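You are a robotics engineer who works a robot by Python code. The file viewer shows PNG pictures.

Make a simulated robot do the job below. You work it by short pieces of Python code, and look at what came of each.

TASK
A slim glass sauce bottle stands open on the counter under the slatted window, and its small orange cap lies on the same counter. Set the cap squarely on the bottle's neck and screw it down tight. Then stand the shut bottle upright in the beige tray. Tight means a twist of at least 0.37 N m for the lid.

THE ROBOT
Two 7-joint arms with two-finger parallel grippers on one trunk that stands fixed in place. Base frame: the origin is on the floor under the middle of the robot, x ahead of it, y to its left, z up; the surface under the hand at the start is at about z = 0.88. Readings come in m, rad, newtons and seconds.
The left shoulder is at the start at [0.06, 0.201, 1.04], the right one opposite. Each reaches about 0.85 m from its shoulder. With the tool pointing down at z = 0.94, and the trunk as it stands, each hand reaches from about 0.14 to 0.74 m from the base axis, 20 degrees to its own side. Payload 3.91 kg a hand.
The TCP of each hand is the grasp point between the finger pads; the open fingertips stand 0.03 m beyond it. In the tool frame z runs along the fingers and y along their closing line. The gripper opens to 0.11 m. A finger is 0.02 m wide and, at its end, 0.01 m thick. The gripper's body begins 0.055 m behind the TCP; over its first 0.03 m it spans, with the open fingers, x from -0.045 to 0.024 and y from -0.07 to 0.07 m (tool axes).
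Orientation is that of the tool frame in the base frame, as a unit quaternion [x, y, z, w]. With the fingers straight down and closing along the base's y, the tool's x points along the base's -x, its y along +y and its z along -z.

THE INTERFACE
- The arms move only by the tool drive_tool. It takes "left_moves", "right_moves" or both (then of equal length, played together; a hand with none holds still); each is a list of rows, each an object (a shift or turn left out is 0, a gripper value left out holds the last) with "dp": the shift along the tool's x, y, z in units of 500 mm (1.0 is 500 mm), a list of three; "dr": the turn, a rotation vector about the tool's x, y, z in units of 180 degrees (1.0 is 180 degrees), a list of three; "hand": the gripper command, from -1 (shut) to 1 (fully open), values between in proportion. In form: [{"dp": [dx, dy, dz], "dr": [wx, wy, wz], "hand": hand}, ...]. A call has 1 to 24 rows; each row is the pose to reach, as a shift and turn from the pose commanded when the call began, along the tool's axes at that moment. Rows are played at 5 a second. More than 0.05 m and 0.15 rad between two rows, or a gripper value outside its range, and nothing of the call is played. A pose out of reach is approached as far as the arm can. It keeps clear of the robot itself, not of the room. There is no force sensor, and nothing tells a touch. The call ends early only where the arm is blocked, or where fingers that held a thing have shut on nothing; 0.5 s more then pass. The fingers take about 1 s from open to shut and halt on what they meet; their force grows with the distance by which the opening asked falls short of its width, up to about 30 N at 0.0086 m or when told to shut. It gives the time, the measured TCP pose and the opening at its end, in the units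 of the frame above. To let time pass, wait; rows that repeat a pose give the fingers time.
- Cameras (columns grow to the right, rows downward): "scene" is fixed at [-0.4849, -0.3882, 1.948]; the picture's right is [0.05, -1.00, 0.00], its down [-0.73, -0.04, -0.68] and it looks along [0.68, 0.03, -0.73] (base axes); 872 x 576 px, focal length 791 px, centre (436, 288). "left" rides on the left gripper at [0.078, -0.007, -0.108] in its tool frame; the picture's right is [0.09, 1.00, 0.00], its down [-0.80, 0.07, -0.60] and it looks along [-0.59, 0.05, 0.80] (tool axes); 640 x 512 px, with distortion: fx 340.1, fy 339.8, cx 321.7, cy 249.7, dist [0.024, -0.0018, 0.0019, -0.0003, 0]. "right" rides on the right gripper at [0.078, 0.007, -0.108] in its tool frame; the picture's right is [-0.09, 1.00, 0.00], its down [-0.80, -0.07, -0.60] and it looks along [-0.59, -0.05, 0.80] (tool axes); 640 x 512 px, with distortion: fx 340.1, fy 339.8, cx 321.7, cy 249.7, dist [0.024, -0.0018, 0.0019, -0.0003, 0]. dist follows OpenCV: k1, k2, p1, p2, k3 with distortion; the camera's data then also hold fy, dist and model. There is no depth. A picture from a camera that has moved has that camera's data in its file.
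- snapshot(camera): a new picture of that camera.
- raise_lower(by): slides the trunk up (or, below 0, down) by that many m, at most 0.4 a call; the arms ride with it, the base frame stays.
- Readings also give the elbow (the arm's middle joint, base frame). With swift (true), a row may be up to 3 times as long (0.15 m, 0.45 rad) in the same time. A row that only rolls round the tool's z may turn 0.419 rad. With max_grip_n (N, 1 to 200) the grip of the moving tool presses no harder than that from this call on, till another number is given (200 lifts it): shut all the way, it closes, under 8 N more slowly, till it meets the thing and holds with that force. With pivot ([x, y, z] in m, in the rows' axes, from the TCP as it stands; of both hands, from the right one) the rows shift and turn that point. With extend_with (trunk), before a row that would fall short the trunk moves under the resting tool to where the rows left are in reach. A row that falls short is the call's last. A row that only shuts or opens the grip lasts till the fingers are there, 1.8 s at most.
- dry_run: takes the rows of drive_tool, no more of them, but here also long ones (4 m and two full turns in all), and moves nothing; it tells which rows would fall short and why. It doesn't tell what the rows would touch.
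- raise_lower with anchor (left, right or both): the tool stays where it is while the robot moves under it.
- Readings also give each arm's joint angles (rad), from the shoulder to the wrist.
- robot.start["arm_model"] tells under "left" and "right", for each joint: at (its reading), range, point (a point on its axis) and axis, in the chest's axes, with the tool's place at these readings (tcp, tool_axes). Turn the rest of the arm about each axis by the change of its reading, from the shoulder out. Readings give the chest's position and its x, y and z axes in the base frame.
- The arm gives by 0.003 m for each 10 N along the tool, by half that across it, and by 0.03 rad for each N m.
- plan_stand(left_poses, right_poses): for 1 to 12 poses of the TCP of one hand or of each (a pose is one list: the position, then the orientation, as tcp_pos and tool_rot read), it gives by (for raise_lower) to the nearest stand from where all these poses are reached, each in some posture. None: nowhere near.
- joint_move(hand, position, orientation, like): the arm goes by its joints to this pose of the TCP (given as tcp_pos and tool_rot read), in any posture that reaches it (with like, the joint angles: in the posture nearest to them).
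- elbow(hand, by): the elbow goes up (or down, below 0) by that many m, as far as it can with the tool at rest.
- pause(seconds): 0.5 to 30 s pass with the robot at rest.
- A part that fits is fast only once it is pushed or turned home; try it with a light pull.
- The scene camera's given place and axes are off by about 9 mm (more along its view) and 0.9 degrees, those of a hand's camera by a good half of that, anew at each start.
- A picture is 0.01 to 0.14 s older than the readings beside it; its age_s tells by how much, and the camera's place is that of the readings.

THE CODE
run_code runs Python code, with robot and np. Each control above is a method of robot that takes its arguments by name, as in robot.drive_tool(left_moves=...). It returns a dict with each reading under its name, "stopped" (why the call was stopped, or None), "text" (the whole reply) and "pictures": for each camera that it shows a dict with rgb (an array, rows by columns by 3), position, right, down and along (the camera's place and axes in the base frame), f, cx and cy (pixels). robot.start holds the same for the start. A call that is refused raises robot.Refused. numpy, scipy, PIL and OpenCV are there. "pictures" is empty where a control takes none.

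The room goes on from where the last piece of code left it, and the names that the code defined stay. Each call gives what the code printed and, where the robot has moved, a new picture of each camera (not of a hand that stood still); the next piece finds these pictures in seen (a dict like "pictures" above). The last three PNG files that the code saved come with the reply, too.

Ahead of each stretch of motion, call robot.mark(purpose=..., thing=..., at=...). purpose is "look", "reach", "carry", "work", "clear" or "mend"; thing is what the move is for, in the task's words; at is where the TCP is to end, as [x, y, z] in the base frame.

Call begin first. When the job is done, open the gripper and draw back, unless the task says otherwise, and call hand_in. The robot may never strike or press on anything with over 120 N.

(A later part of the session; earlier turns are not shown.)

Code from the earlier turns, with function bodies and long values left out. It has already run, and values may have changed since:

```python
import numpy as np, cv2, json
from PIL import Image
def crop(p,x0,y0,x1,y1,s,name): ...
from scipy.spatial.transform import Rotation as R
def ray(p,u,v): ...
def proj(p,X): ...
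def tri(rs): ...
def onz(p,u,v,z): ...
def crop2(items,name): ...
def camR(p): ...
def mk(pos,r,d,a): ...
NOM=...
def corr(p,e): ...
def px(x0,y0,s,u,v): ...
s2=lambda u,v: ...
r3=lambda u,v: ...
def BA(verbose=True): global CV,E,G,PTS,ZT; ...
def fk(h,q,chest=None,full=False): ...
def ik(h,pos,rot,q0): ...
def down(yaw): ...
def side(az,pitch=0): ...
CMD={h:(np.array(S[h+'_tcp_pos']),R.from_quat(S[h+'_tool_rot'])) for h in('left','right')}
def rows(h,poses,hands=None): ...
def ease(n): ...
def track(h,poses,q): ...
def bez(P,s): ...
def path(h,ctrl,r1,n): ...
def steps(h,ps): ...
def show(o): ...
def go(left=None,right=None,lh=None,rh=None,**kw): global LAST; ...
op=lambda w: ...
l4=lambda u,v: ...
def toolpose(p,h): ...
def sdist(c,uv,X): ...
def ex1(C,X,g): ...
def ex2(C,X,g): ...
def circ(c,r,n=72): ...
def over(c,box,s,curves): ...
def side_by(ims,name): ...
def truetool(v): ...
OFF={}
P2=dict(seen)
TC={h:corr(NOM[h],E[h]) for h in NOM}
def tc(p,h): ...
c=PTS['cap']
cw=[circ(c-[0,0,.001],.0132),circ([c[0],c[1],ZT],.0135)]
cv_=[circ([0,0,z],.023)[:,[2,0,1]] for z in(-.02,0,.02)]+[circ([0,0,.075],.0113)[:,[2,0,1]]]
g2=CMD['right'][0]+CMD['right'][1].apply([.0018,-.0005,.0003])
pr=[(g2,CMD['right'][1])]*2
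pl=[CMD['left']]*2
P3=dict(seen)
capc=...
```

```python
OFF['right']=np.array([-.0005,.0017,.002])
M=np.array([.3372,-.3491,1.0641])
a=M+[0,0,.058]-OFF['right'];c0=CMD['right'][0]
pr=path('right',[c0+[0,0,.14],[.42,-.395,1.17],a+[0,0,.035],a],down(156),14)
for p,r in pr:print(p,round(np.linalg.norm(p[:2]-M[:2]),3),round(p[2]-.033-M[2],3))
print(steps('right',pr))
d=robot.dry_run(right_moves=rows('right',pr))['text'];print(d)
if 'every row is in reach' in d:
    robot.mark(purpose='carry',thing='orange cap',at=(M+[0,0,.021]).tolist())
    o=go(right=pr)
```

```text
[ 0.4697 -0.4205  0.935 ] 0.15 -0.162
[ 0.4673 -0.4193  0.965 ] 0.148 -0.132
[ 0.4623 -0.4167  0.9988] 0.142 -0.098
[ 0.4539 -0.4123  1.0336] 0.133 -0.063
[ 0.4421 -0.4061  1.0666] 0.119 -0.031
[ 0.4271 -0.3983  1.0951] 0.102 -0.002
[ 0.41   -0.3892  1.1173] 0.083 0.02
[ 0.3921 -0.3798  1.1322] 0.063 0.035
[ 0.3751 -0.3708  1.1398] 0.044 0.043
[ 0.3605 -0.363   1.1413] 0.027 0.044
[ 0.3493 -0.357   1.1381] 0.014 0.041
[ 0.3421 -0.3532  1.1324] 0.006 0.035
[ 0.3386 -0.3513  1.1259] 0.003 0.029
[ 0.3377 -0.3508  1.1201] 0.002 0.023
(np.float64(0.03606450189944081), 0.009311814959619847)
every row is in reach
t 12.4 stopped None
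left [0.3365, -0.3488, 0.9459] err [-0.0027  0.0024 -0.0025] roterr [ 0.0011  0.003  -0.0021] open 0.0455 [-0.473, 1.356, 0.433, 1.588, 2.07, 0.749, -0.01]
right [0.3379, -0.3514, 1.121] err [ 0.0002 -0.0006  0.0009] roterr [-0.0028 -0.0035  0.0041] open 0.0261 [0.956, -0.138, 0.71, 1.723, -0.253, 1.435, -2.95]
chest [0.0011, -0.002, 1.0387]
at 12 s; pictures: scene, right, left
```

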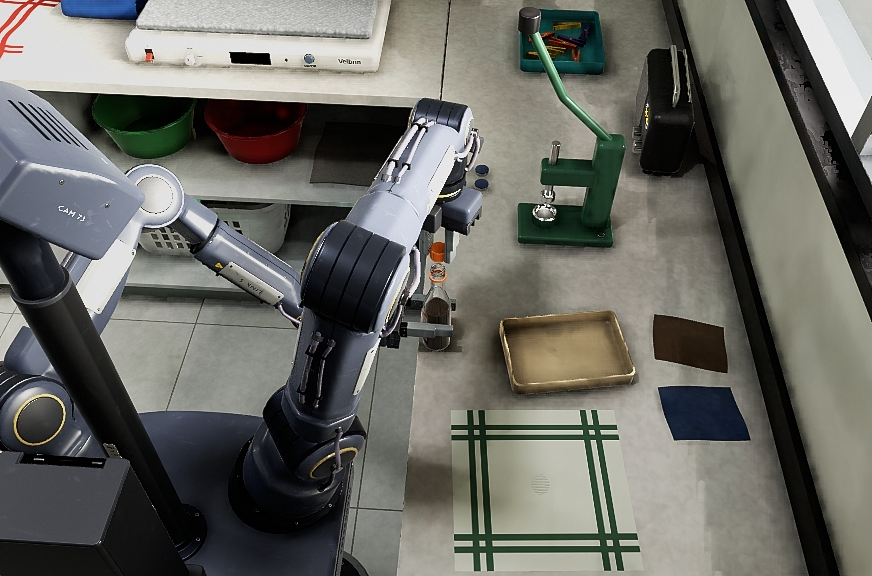

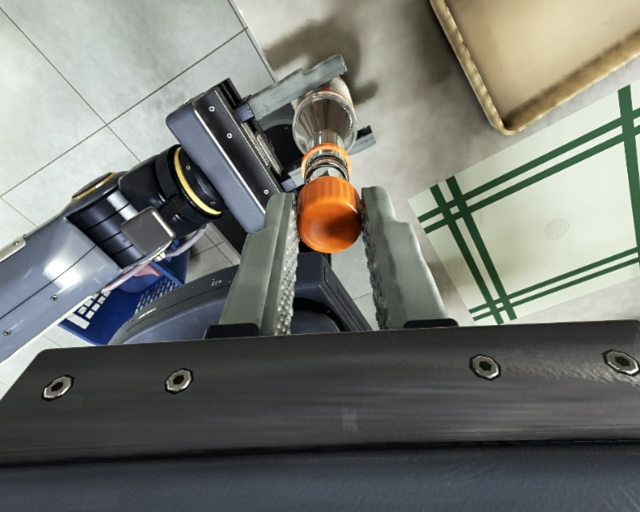

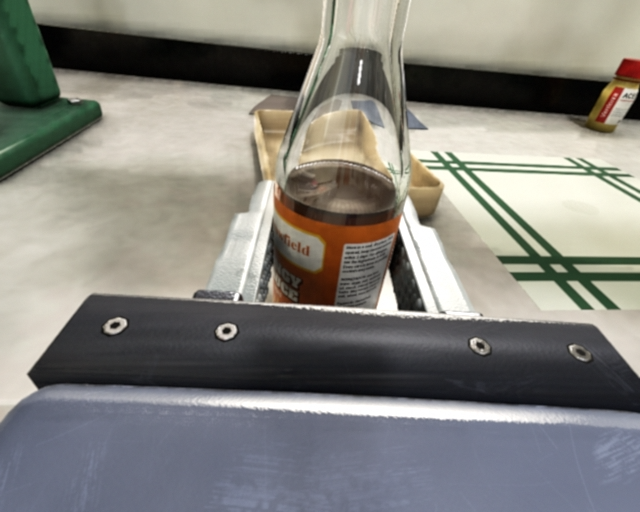

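```python
P4=dict(seen)
t4,R4=toolpose(P4['right'],'right');print(t4,(R4*CMD['right'][1].inv()).as_rotvec())
def avg(cam,n=4):
    ps=[robot.snapshot(camera=cam)['pictures'][cam] for _ in range(n)];q=dict(ps[0]);q['rgb']=np.mean([p['rgb'] for p in ps],0);return q
def scn(p):q=dict(CV['s0']);q['rgb']=p['rgb'];return q
crop2([(P4['right'],(285,120,375,260),7),(P4['scene'],(415,225,460,295),14)],'a.png')
# ring height from the start pictures
for z in(1.042,1.044,1.046):print(z,proj(CV['r0'],[[PTS['mouth'][0]-.014,PTS['mouth'][1],z]]),px(260,100,7,520,460),proj(CV['s0'],[[PTS['mouth'][0]-.014,PTS['mouth'][1],z]]),px(400,245,8,302,302))
tt=(t4+np.array(LAST['right_tcp_pos']))/2
capw=[tt+R4.apply(c+[.0005,0,0]) for c in capc[:2]]
mw=[circ(M,.0105),circ(M-[0,0,.02],.014)]
cr4=corr(P4['right'],E['right']);cr4['position']=cr4['position']+tt-t4
side_by([over(cr4,(285,120,375,260),7,capw+mw),over(scn(P4['scene']),(415,225,460,295),14,capw+mw)],'b.png');print(tt)
```

```text
[ 0.3373 -0.3501  1.1233] [-0.0011 -0.0025  0.0021]
1.042 [[332.9275 163.7938]] (333.7857142857143, 165.21428571428572) [[436.1582 283.5259]] (437.25, 282.25)
1.044 [[332.9843 164.6303]] (333.7857142857143, 165.21428571428572) [[436.1719 282.6585]] (437.25, 282.25)
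1.046 [[333.0416 165.4754]] (333.7857142857143, 165.21428571428572) [[436.1856 281.789 ]] (437.25, 282.25)
[ 0.3376 -0.3508  1.1221]
at 12 s; pictures: a.png, b.png
```

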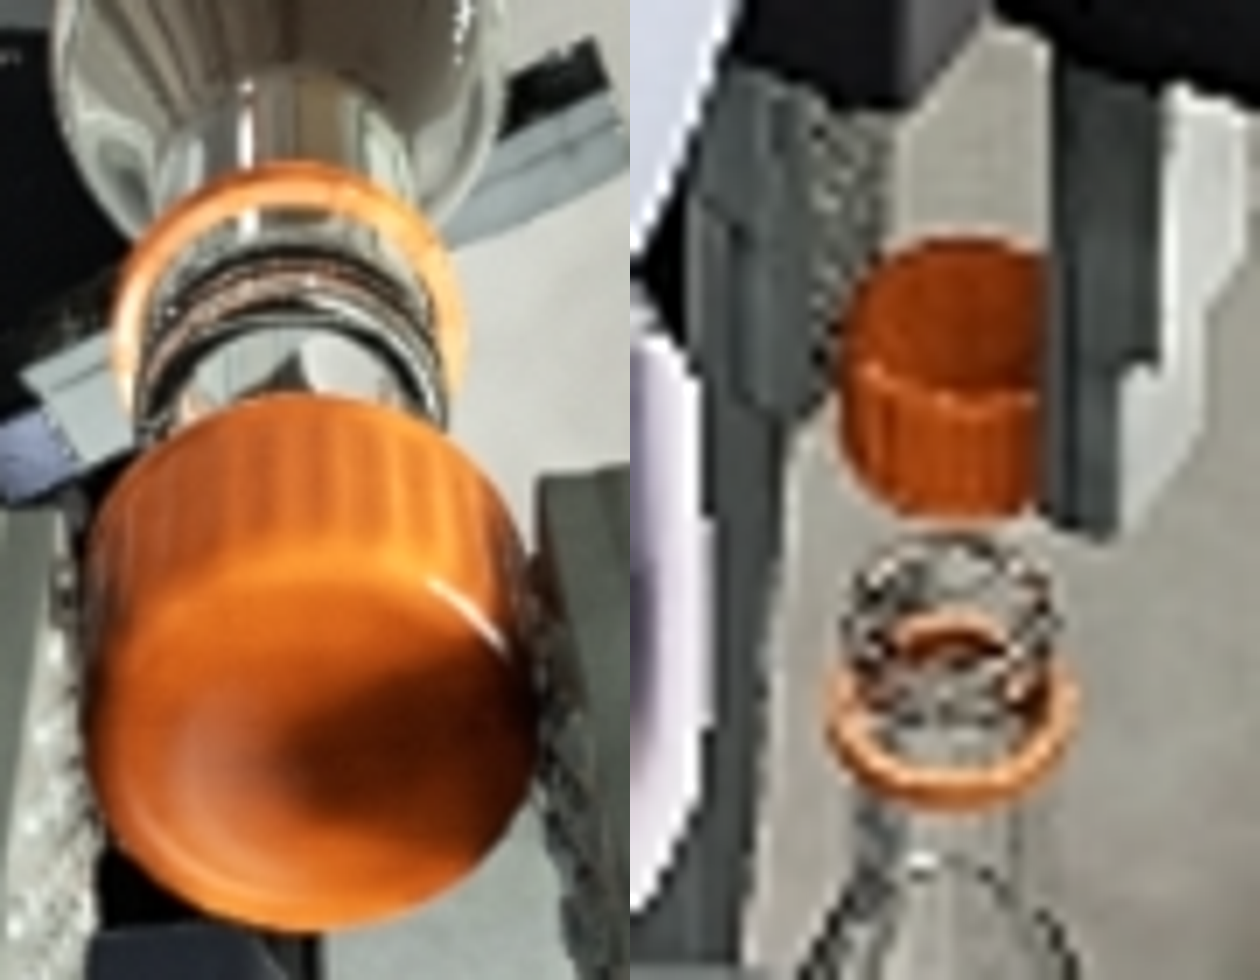

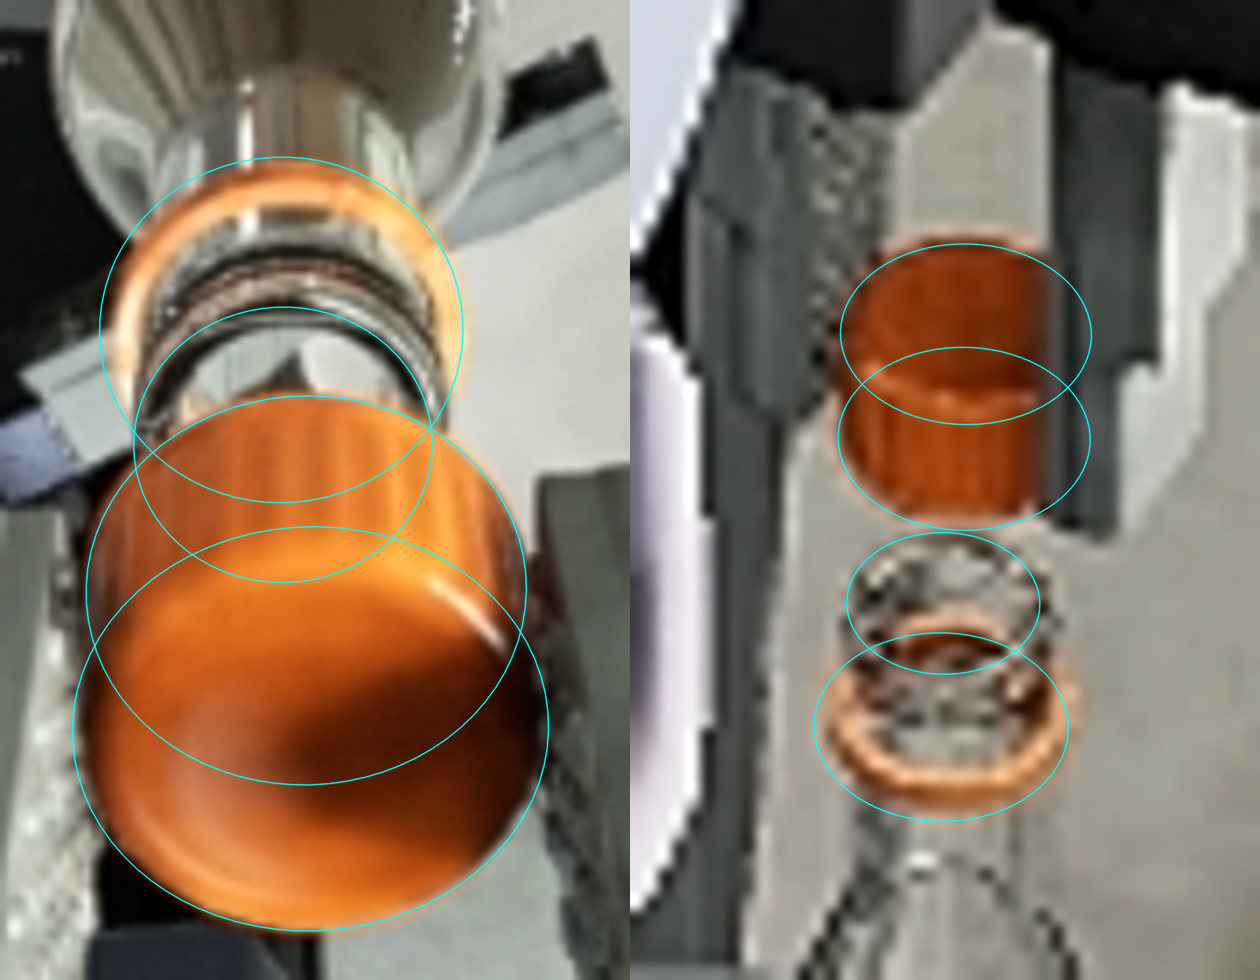

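```python
c0=CMD['right'][0];r0=R.from_rotvec([.0015,.002,0])*CMD['right'][1]
d=np.array([-.0007,.001,0])
pr=[(c0+d*f+[0,0,-z],r0) for f,z in((.6,.007),(1,.015),(1,.021),(1,.026),(1,.030))]
o=go(right=pr)
def chk(name='a.png'):
    p=robot.snapshot(camera='right')['pictures']['right'];s=robot.snapshot(camera='scene')['pictures']['scene']
    t,Rt=toolpose(p,'right');print('cam tcp',t,t-CMD['right'][0],(Rt*CMD['right'][1].inv()).as_rotvec())
    z=(t[2]+LAST['right_tcp_pos'][2])/2
    side_by([over(tc(p,'right'),(285,120,375,260),7,[c+[.0005,0,0] for c in capc[:2]]+[circ([.0005,0,z-1.045],.0138)]),over(scn(s),(415,225,460,295),14,[])],name)
    return p,s
p5,s5=chk()
```

```text
t 13.9 stopped None
left [0.3363, -0.3486, 0.9459] err [-0.0029  0.0026 -0.0025] roterr [-0.002   0.002  -0.0051] open 0.0455 [-0.471, 1.356, 0.433, 1.59, 2.07, 0.752, -0.012]
right [0.3349, -0.3495, 1.0913] err [-0.0021  0.0003  0.0012] roterr [-0.0067 -0.007   0.0041] open 0.0261 [0.951, -0.126, 0.698, 1.808, -0.267, 1.342, -2.932]
chest [0.0011, -0.002, 1.0387]
cam tcp [ 0.3357 -0.3464  1.0931] [-0.0013  0.0034  0.003 ] [-0.0038 -0.0049  0.003 ]
at 14 s; pictures: scene, right, left, a.png
```

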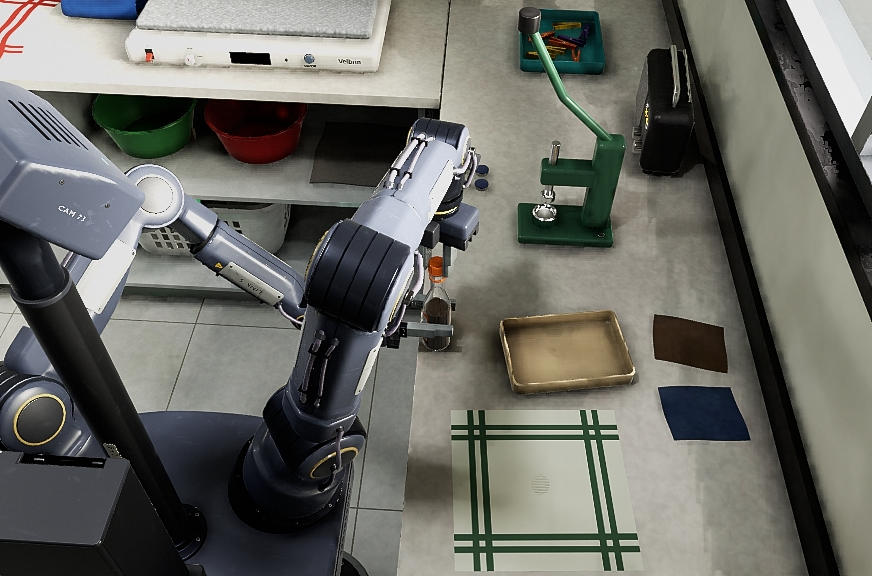

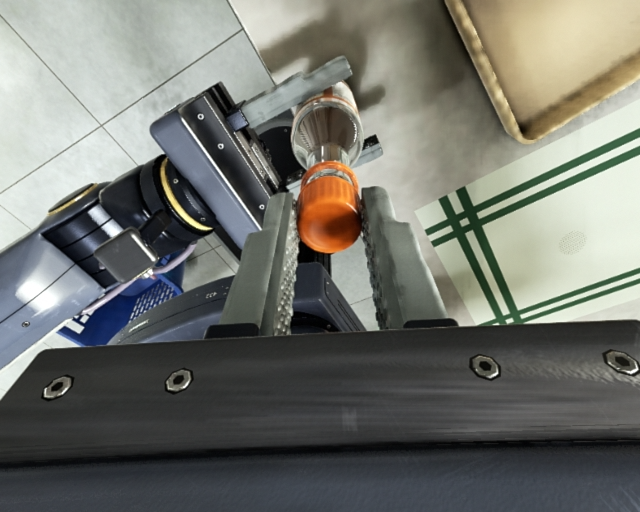

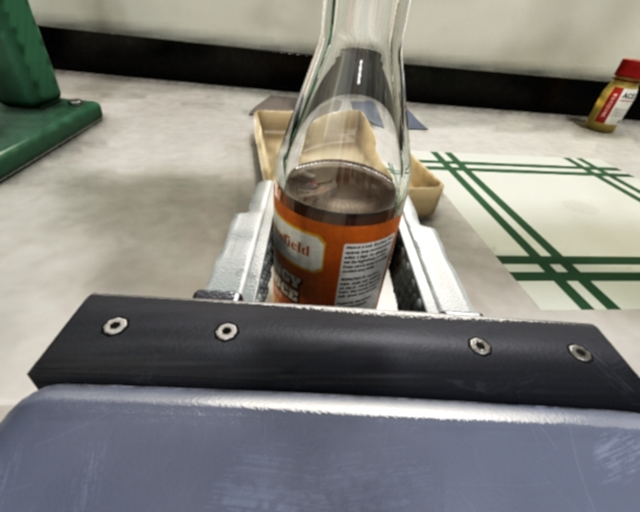

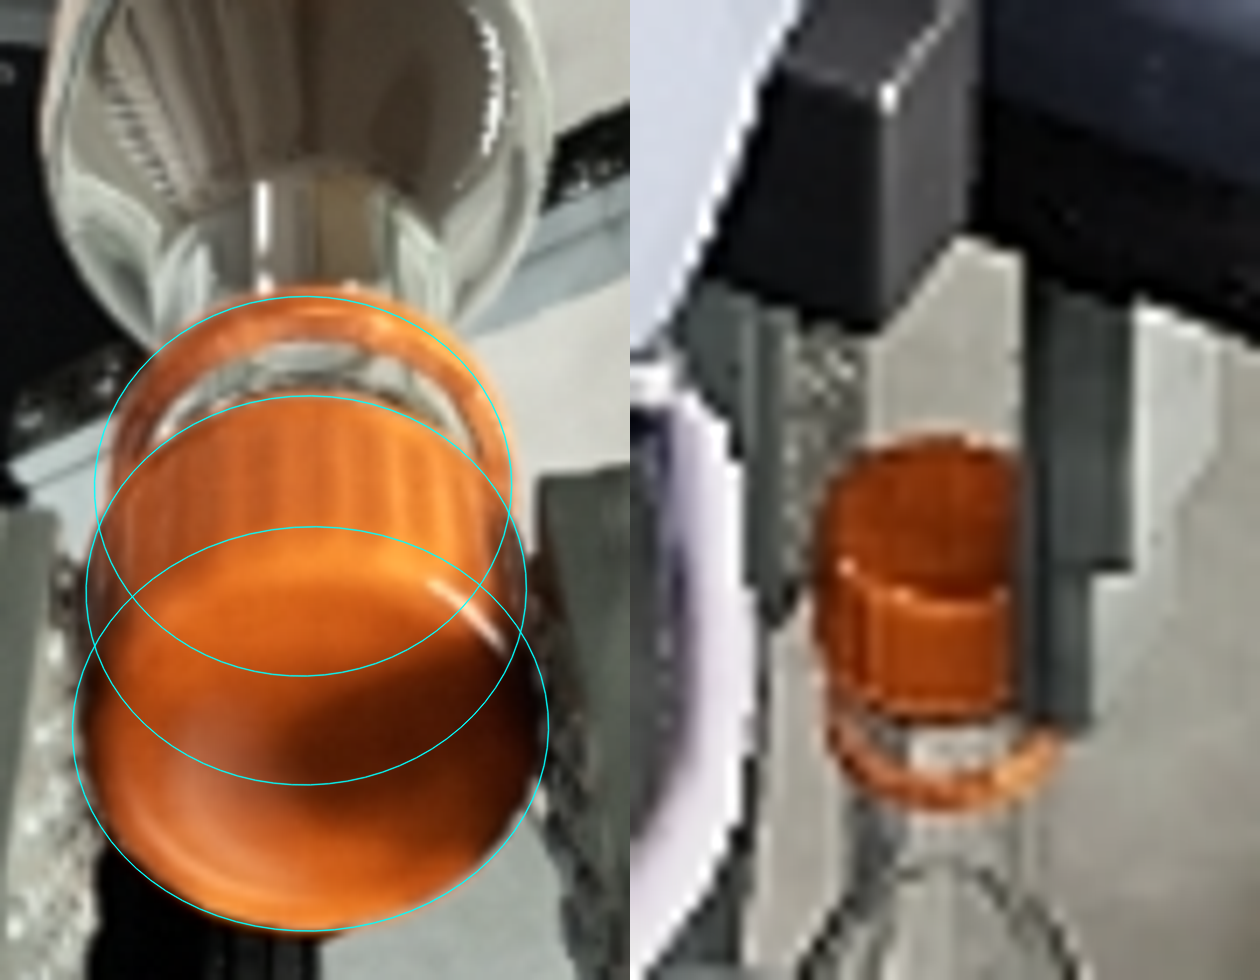

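```python
c0=CMD['right'][0];r0=CMD['right'][1]
d=np.array([.0006,-.001,0])
pr=[(c0+d*f+[0,0,-z],r0) for f,z in((1,.003),(1,.006),(1,.008),(1,.010))]
o=go(right=pr)
p6,s6=chk()
```

```text
t 14.9 stopped None
left [0.3366, -0.3487, 0.9459] err [-0.0026  0.0025 -0.0025] roterr [ 0.0011  0.003  -0.0001] open 0.0455 [-0.471, 1.356, 0.433, 1.587, 2.068, 0.749, -0.007]
right [0.3377, -0.351, 1.0843] err [ 0.0001 -0.0002  0.0042] roterr [-0.0067 -0.007   0.0041] open 0.0261 [0.953, -0.113, 0.695, 1.82, -0.278, 1.319, -2.927]
chest [0.0012, -0.0008, 1.0404]
cam tcp [ 0.3356 -0.3487  1.0851] [-0.002   0.0021  0.005 ] [-0.0031 -0.0051  0.0036]
at 15 s; pictures: scene, right, left, a.png
```

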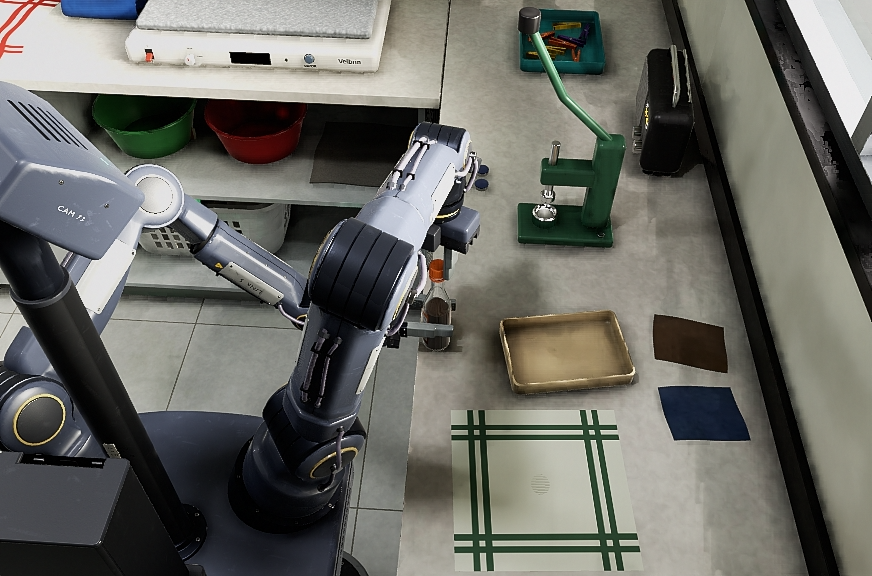

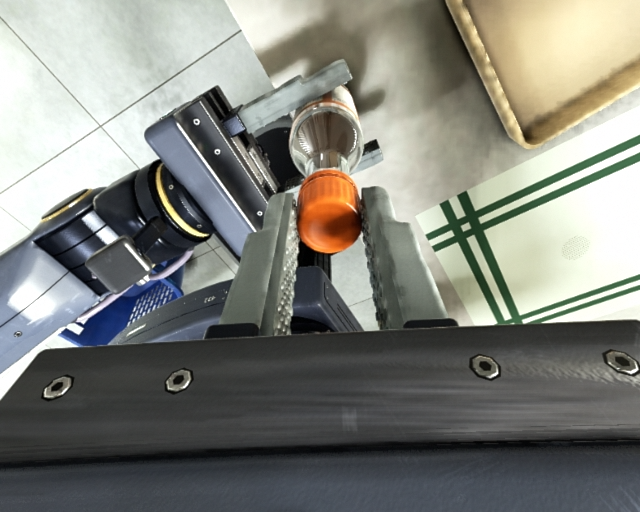

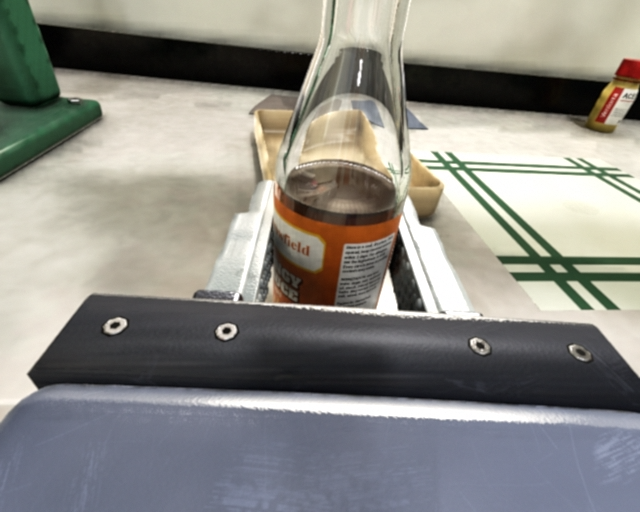

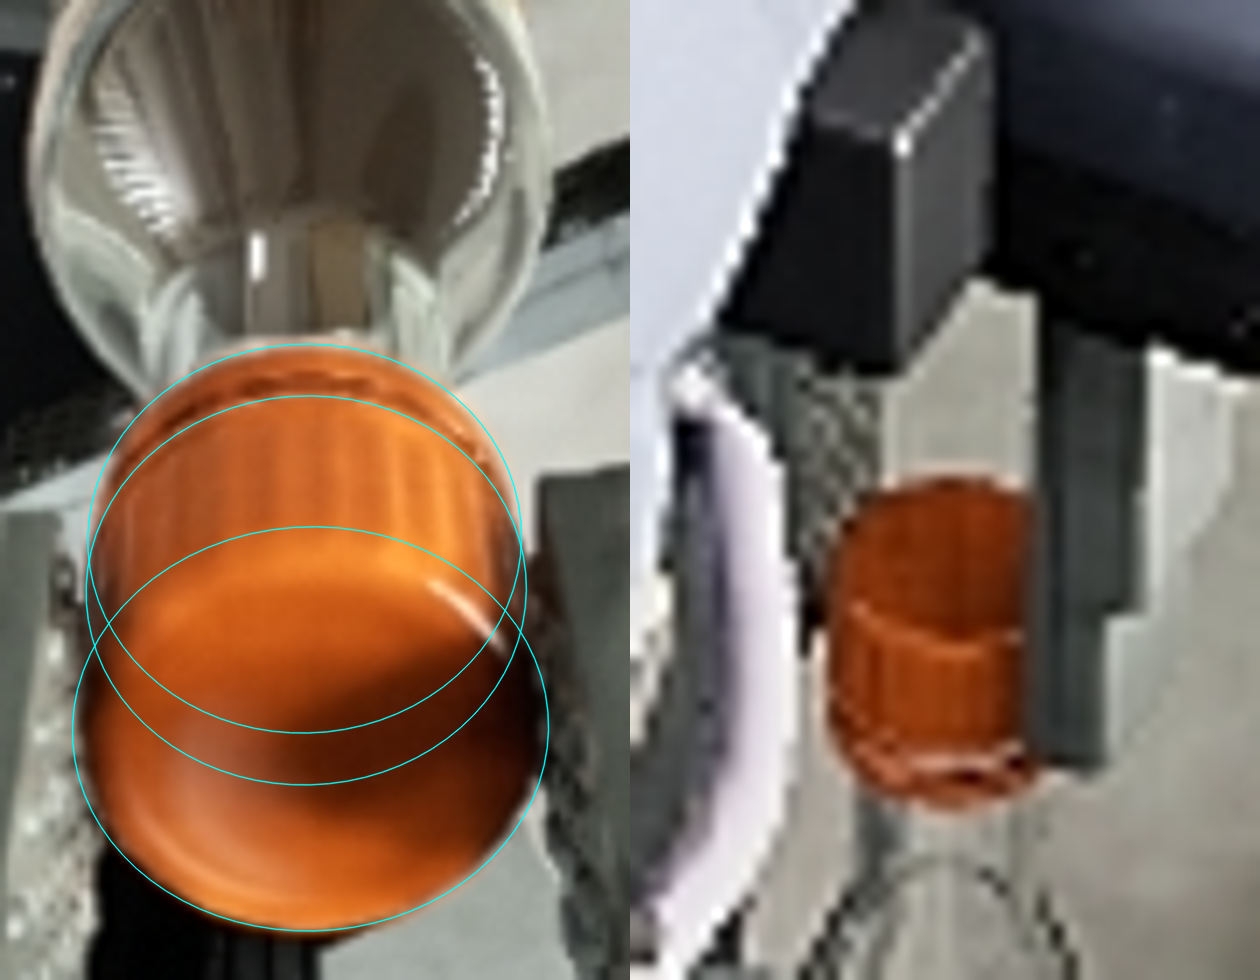

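```python
def screw(ang,dz,n):
    c0,r0=CMD['right'];pv=np.array([.0005,0,0]);out=[]
    for s in np.arange(1,n+1)/n:
        r=r0*R.from_rotvec([0,0,ang*s]);out.append((c0+r0.apply(pv)-r.apply(pv)+[0,0,-dz*s],r))
    return out
robot.mark(purpose='work',thing='orange cap',at=[.337,-.3497,1.082])
o=go(right=screw(2.9,.001,20));TURN=2.9
p7,s7=chk()
```

```text
t 19.3 stopped None
left [0.3364, -0.3487, 0.9459] err [-0.0028  0.0025 -0.0025] roterr [-0.001   0.001  -0.0001] open 0.0455 [-0.471, 1.358, 0.433, 1.587, 2.066, 0.75, -0.009]
right [0.3379, -0.35, 1.0832] err [-0.0006  0.0011  0.0041] roterr [ 0.0027 -0.0004  0.005 ] open 0.0261 [1.4, -0.176, 1.056, 1.819, -0.182, 1.297, -0.129]
chest [0.0013, -0.0007, 1.0406]
cam tcp [ 0.3372 -0.3497  1.0832] [-0.0013  0.0014  0.0041] [ 0.0004 -0.0017  0.0048]
at 19 s; pictures: scene, right, left, a.png
```

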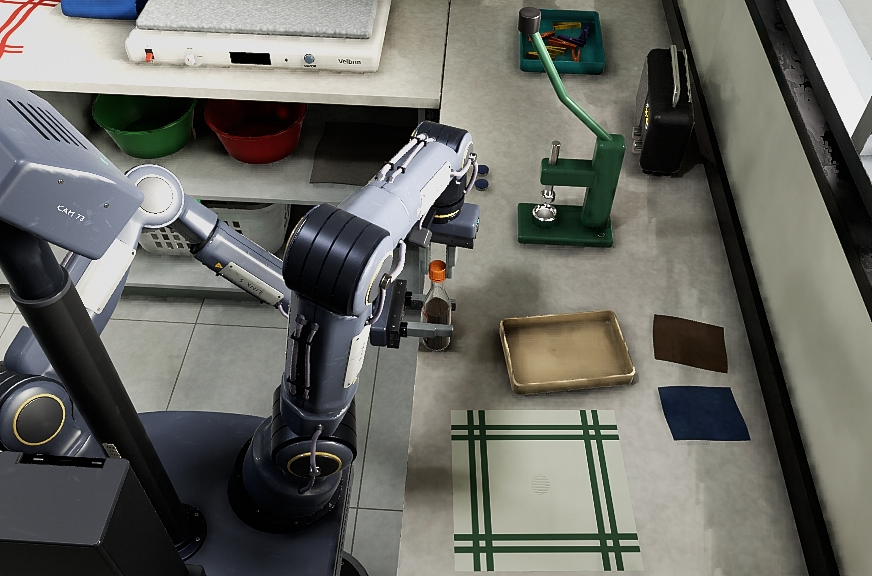

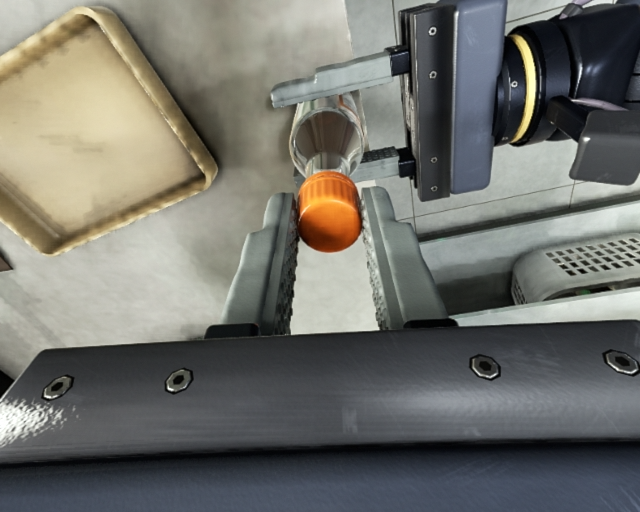

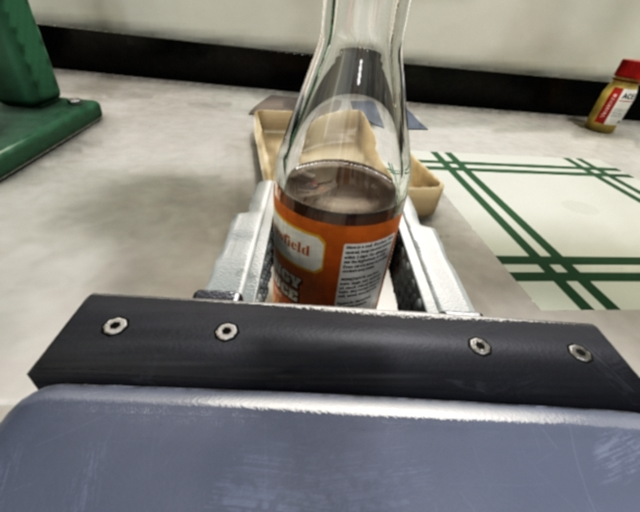

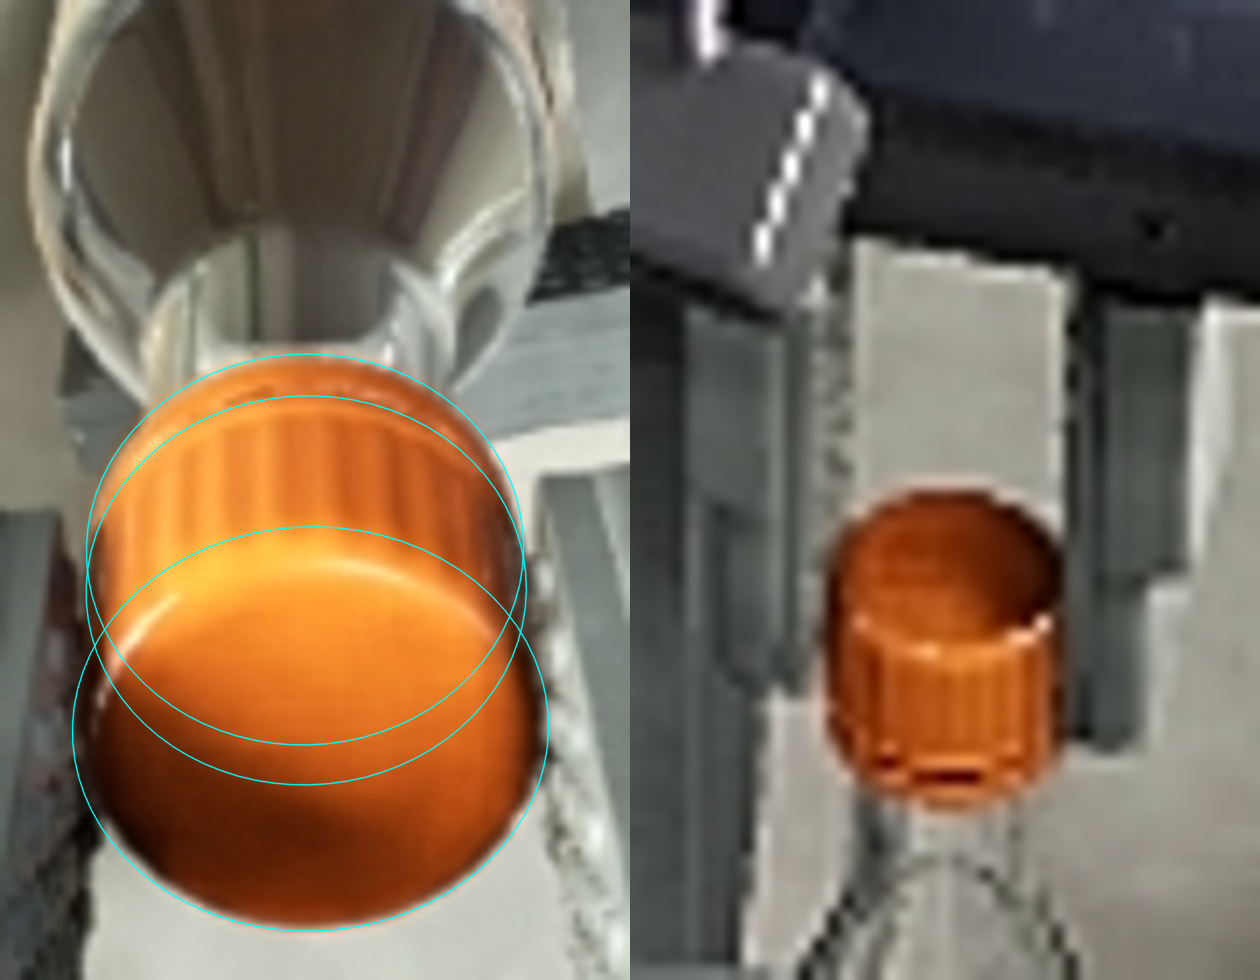

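```python
o=go(right=screw(1.88,.0007,13));TURN+=1.88
p8,s8=chk()
```

```text
t 22.3 stopped None
left [0.3365, -0.3485, 0.9459] err [-0.0027  0.0027 -0.0025] roterr [ 0.0021  0.004  -0.0191] open 0.0456 [-0.468, 1.356, 0.433, 1.578, 2.026, 0.744, 0.026]
right [0.3371, -0.3515, 1.0811] err [-0.0007 -0.0001  0.0027] roterr [ 0.0002 -0.001   0.0284] open 0.0261 [1.847, -0.492, 1.182, 1.822, 0.188, 1.295, 1.337]
chest [0.0021, -0.0019, 1.0389]
cam tcp [ 0.3367 -0.3499  1.0826] [-0.0011  0.0015  0.0042] [0.0011 0.0004 0.0291]
at 22 s; pictures: scene, right, left, a.png
```

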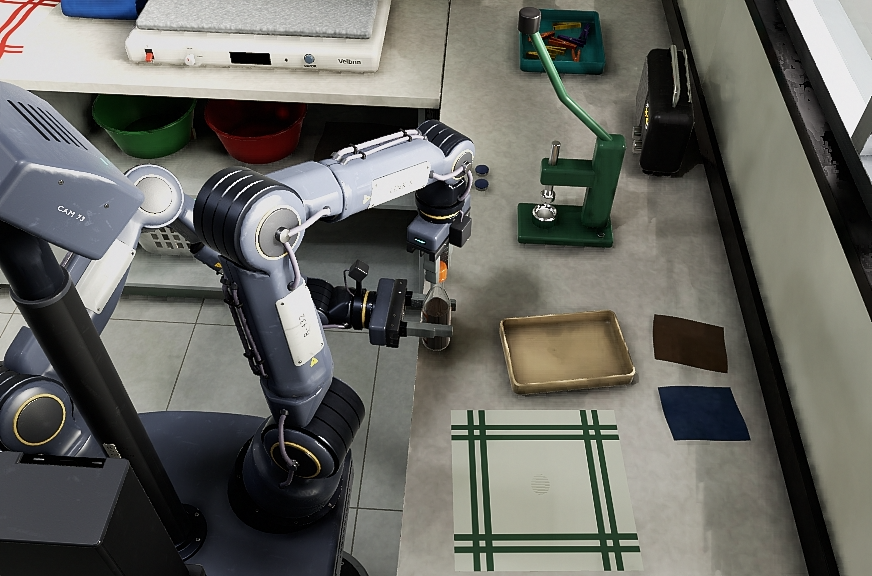

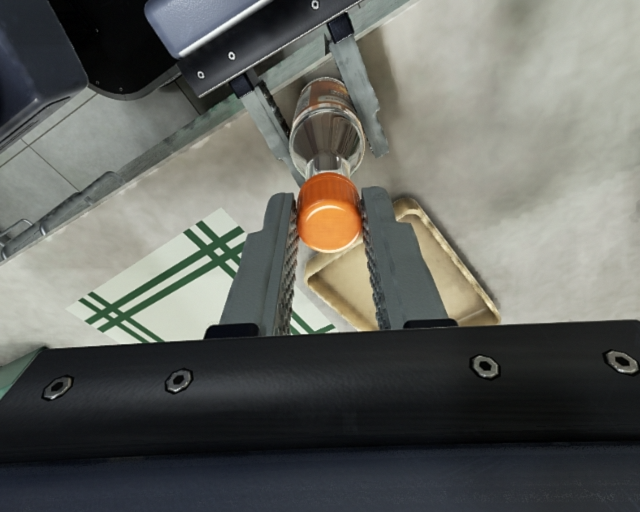

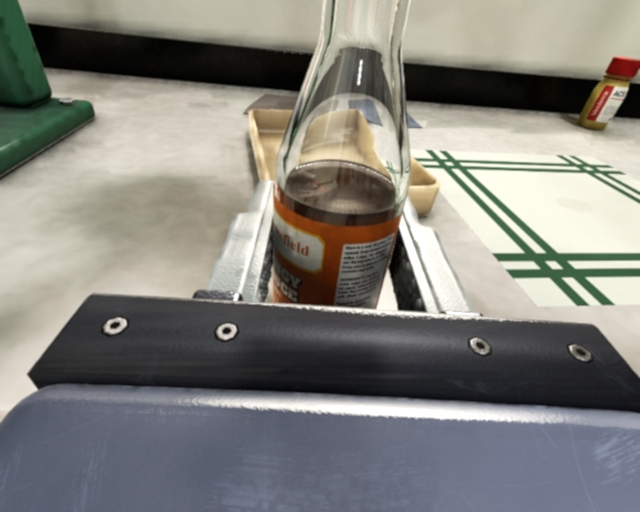

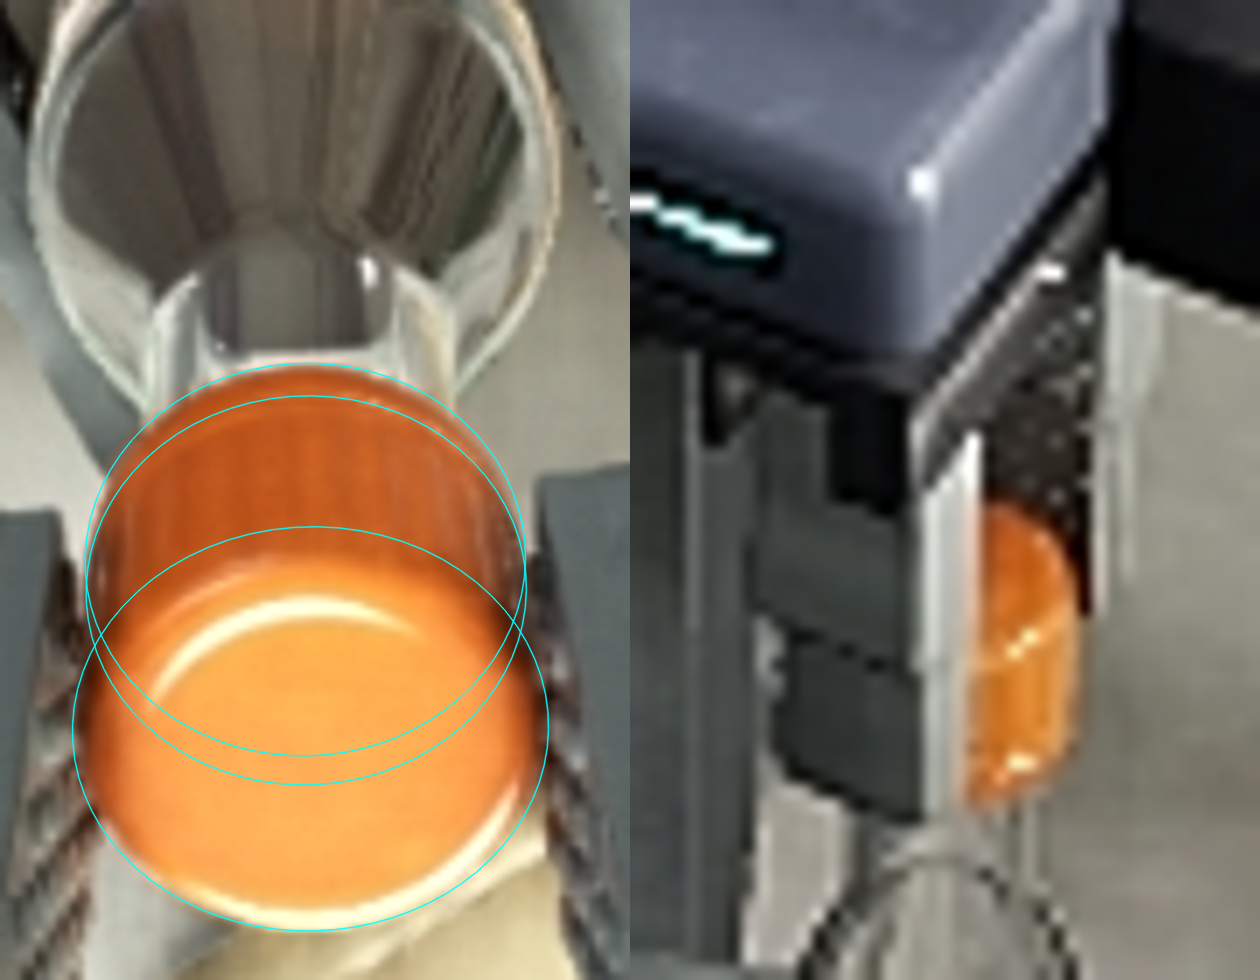

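```python
P8=dict(seen);p8a=avg('right',4)
def unwrap(p):
    a=np.radians(np.linspace(-70,70,560));z=np.linspace(.040,.015,120)
    A,Z=np.meshgrid(a,z);X=np.stack([.0005+.0134*np.cos(A),.0134*np.sin(A),Z],-1).reshape(-1,3)
    uv=proj(TC['right'],X).reshape(120,560,2).astype(np.float32)
    g=np.asarray(p['rgb'],np.float32).mean(2);u=cv2.remap(g,uv[...,0],uv[...,1],cv2.INTER_CUBIC)
    u=u-cv2.GaussianBlur(u,(0,0),sigmaX=25,sigmaY=.1);u=np.clip(128+u/u[45:85].std()*45,0,255)
    return np.repeat(u[...,None],3,2).astype(np.uint8)
Image.fromarray(np.vstack([unwrap(p) for p in(P3['right'],P4['right'],p6,p7,p8a)])).resize((1120,1200)).save('a.png')
print(toolpose(P8['left'],'left')[0],(toolpose(P8['left'],'left')[1]*CMD['left'][1].inv()).as_rotvec())
c7=corr(p7,E['right'])
cor=[[ray(CV['s0'],*s2(243,640)),ray(CV['r0'],*r3(748,492)),ray(c7,207,186)],
     [ray(CV['s0'],*s2(466,622)),ray(CV['r0'],*r3(372,585)),ray(c7,48,253),ray(CV['l1'],*l4(100,203))],
     [ray(CV['s0'],*s2(508,746)),ray(CV['r0'],*r3(172,290)),ray(CV['l1'],*l4(495,210))],
     [ray(CV['s0'],*s2(267,767)),ray(CV['r0'],*r3(622,152)),ray(CV['l1'],*l4(690,505))]]
TR=[tri(c) for c in cor];print(TR);TR=np.array([t[0] for t in TR]);print(TR.mean(0))
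```

```text
[ 0.3373 -0.3492  0.9456] [ 0.0019  0.0028 -0.0184]
[(array([ 0.3661, -0.4588,  0.9144]), [np.float64(0.002097544126727935), np.float64(0.0011376142730064817), np.float64(0.0011487243214831158)]), (array([ 0.4006, -0.6469,  0.9084]), [np.float64(0.0016421723429238116), np.float64(0.0014894361412167252), np.float64(0.003373823824718121), np.float64(0.0014340521017116596)]), (array([ 0.2708, -0.6685,  0.9111]), [np.float64(0.0017405837689048959), np.float64(0.0014266412646024825), np.float64(0.0008725280062131744)]), (array([ 0.238 , -0.4782,  0.9119]), [np.float64(0.0010569917771512322), np.float64(0.001476726610281153), np.float64(0.0009914659996184925)])]
[ 0.3189 -0.5631  0.9115]
at 22 s; pictures: a.png
```

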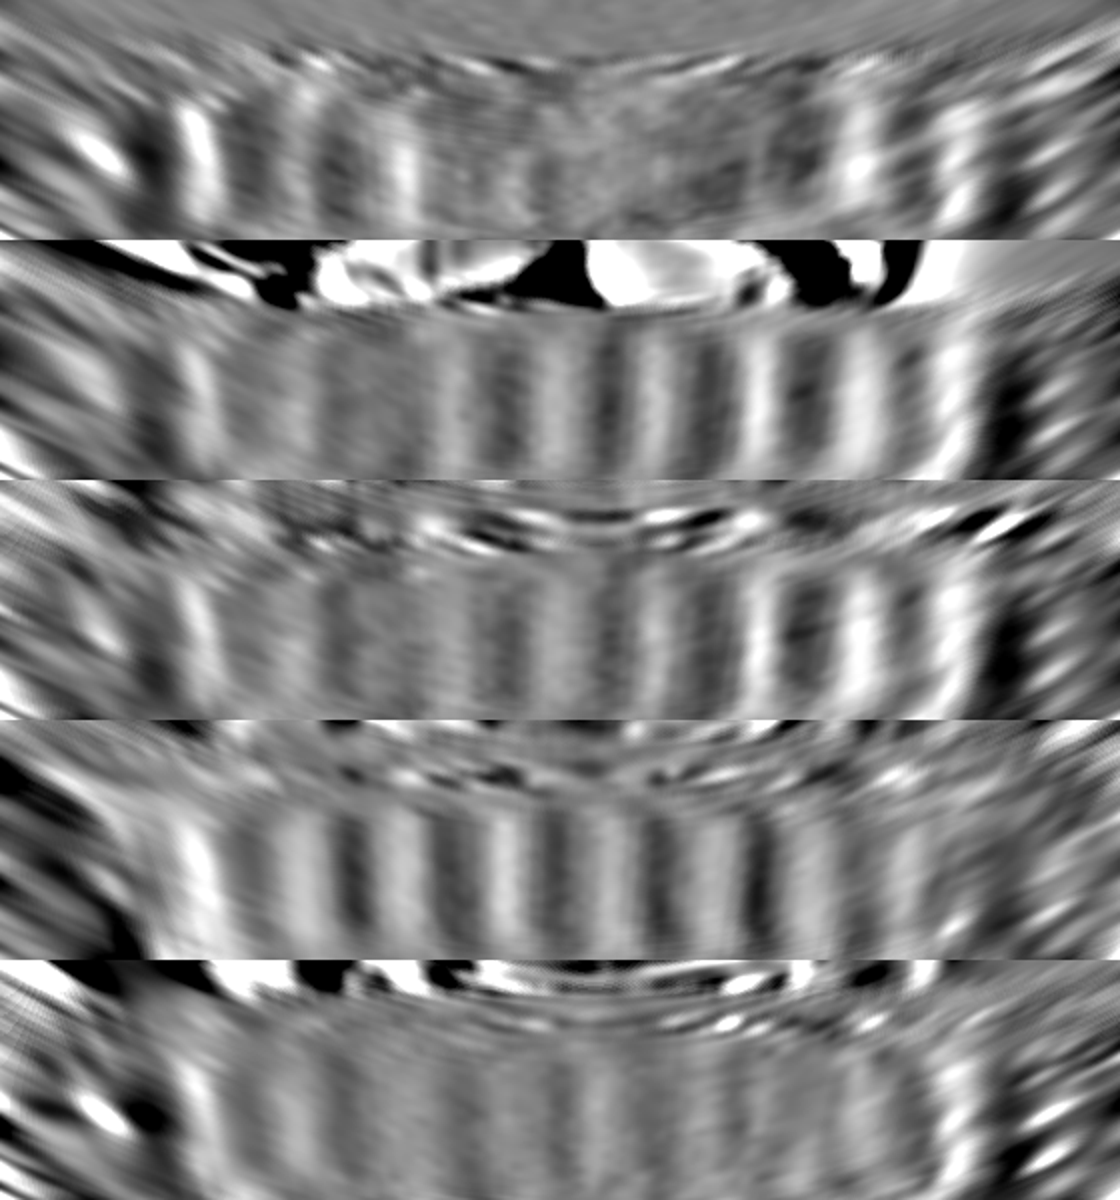

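```python
o=go(right=screw(.11,0,2));TURN+=.11
p9,s9=chk();p9a=avg('right',4)
Image.fromarray(np.vstack([unwrap(p) for p in(p8a,p9a)])).resize((1120,480)).save('b.png')
l9=robot.snapshot(camera='left')['pictures']['left'];print((toolpose(l9,'left')[1]*CMD['left'][1].inv()).as_rotvec())
crop2([(P4['left'],(260,150,420,320),3),(P8['left'],(260,150,420,320),3),(l9,(260,150,420,320),3)],'c.png')
```

```text
t 23.0 stopped None
left [0.3368, -0.3483, 0.9459] err [-0.0024  0.0029 -0.0025] roterr [ 0.002   0.002  -0.0171] open 0.0452 [-0.471, 1.356, 0.433, 1.585, 2.046, 0.747, 0.009]
right [0.3362, -0.3492, 1.08] err [-0.0016  0.0022  0.0016] roterr [-0.0015 -0.002   0.0129] open 0.0261 [1.869, -0.527, 1.171, 1.824, 0.223, 1.302, 1.426]
chest [0.002, -0.0019, 1.0389]
cam tcp [ 0.3361 -0.3489  1.0819] [-0.0016  0.0025  0.0035] [-0.0002 -0.003   0.0105]
[ 0.0029  0.002  -0.0133]
at 23 s; pictures: scene, right, left, a.png, b.png, c.png
```

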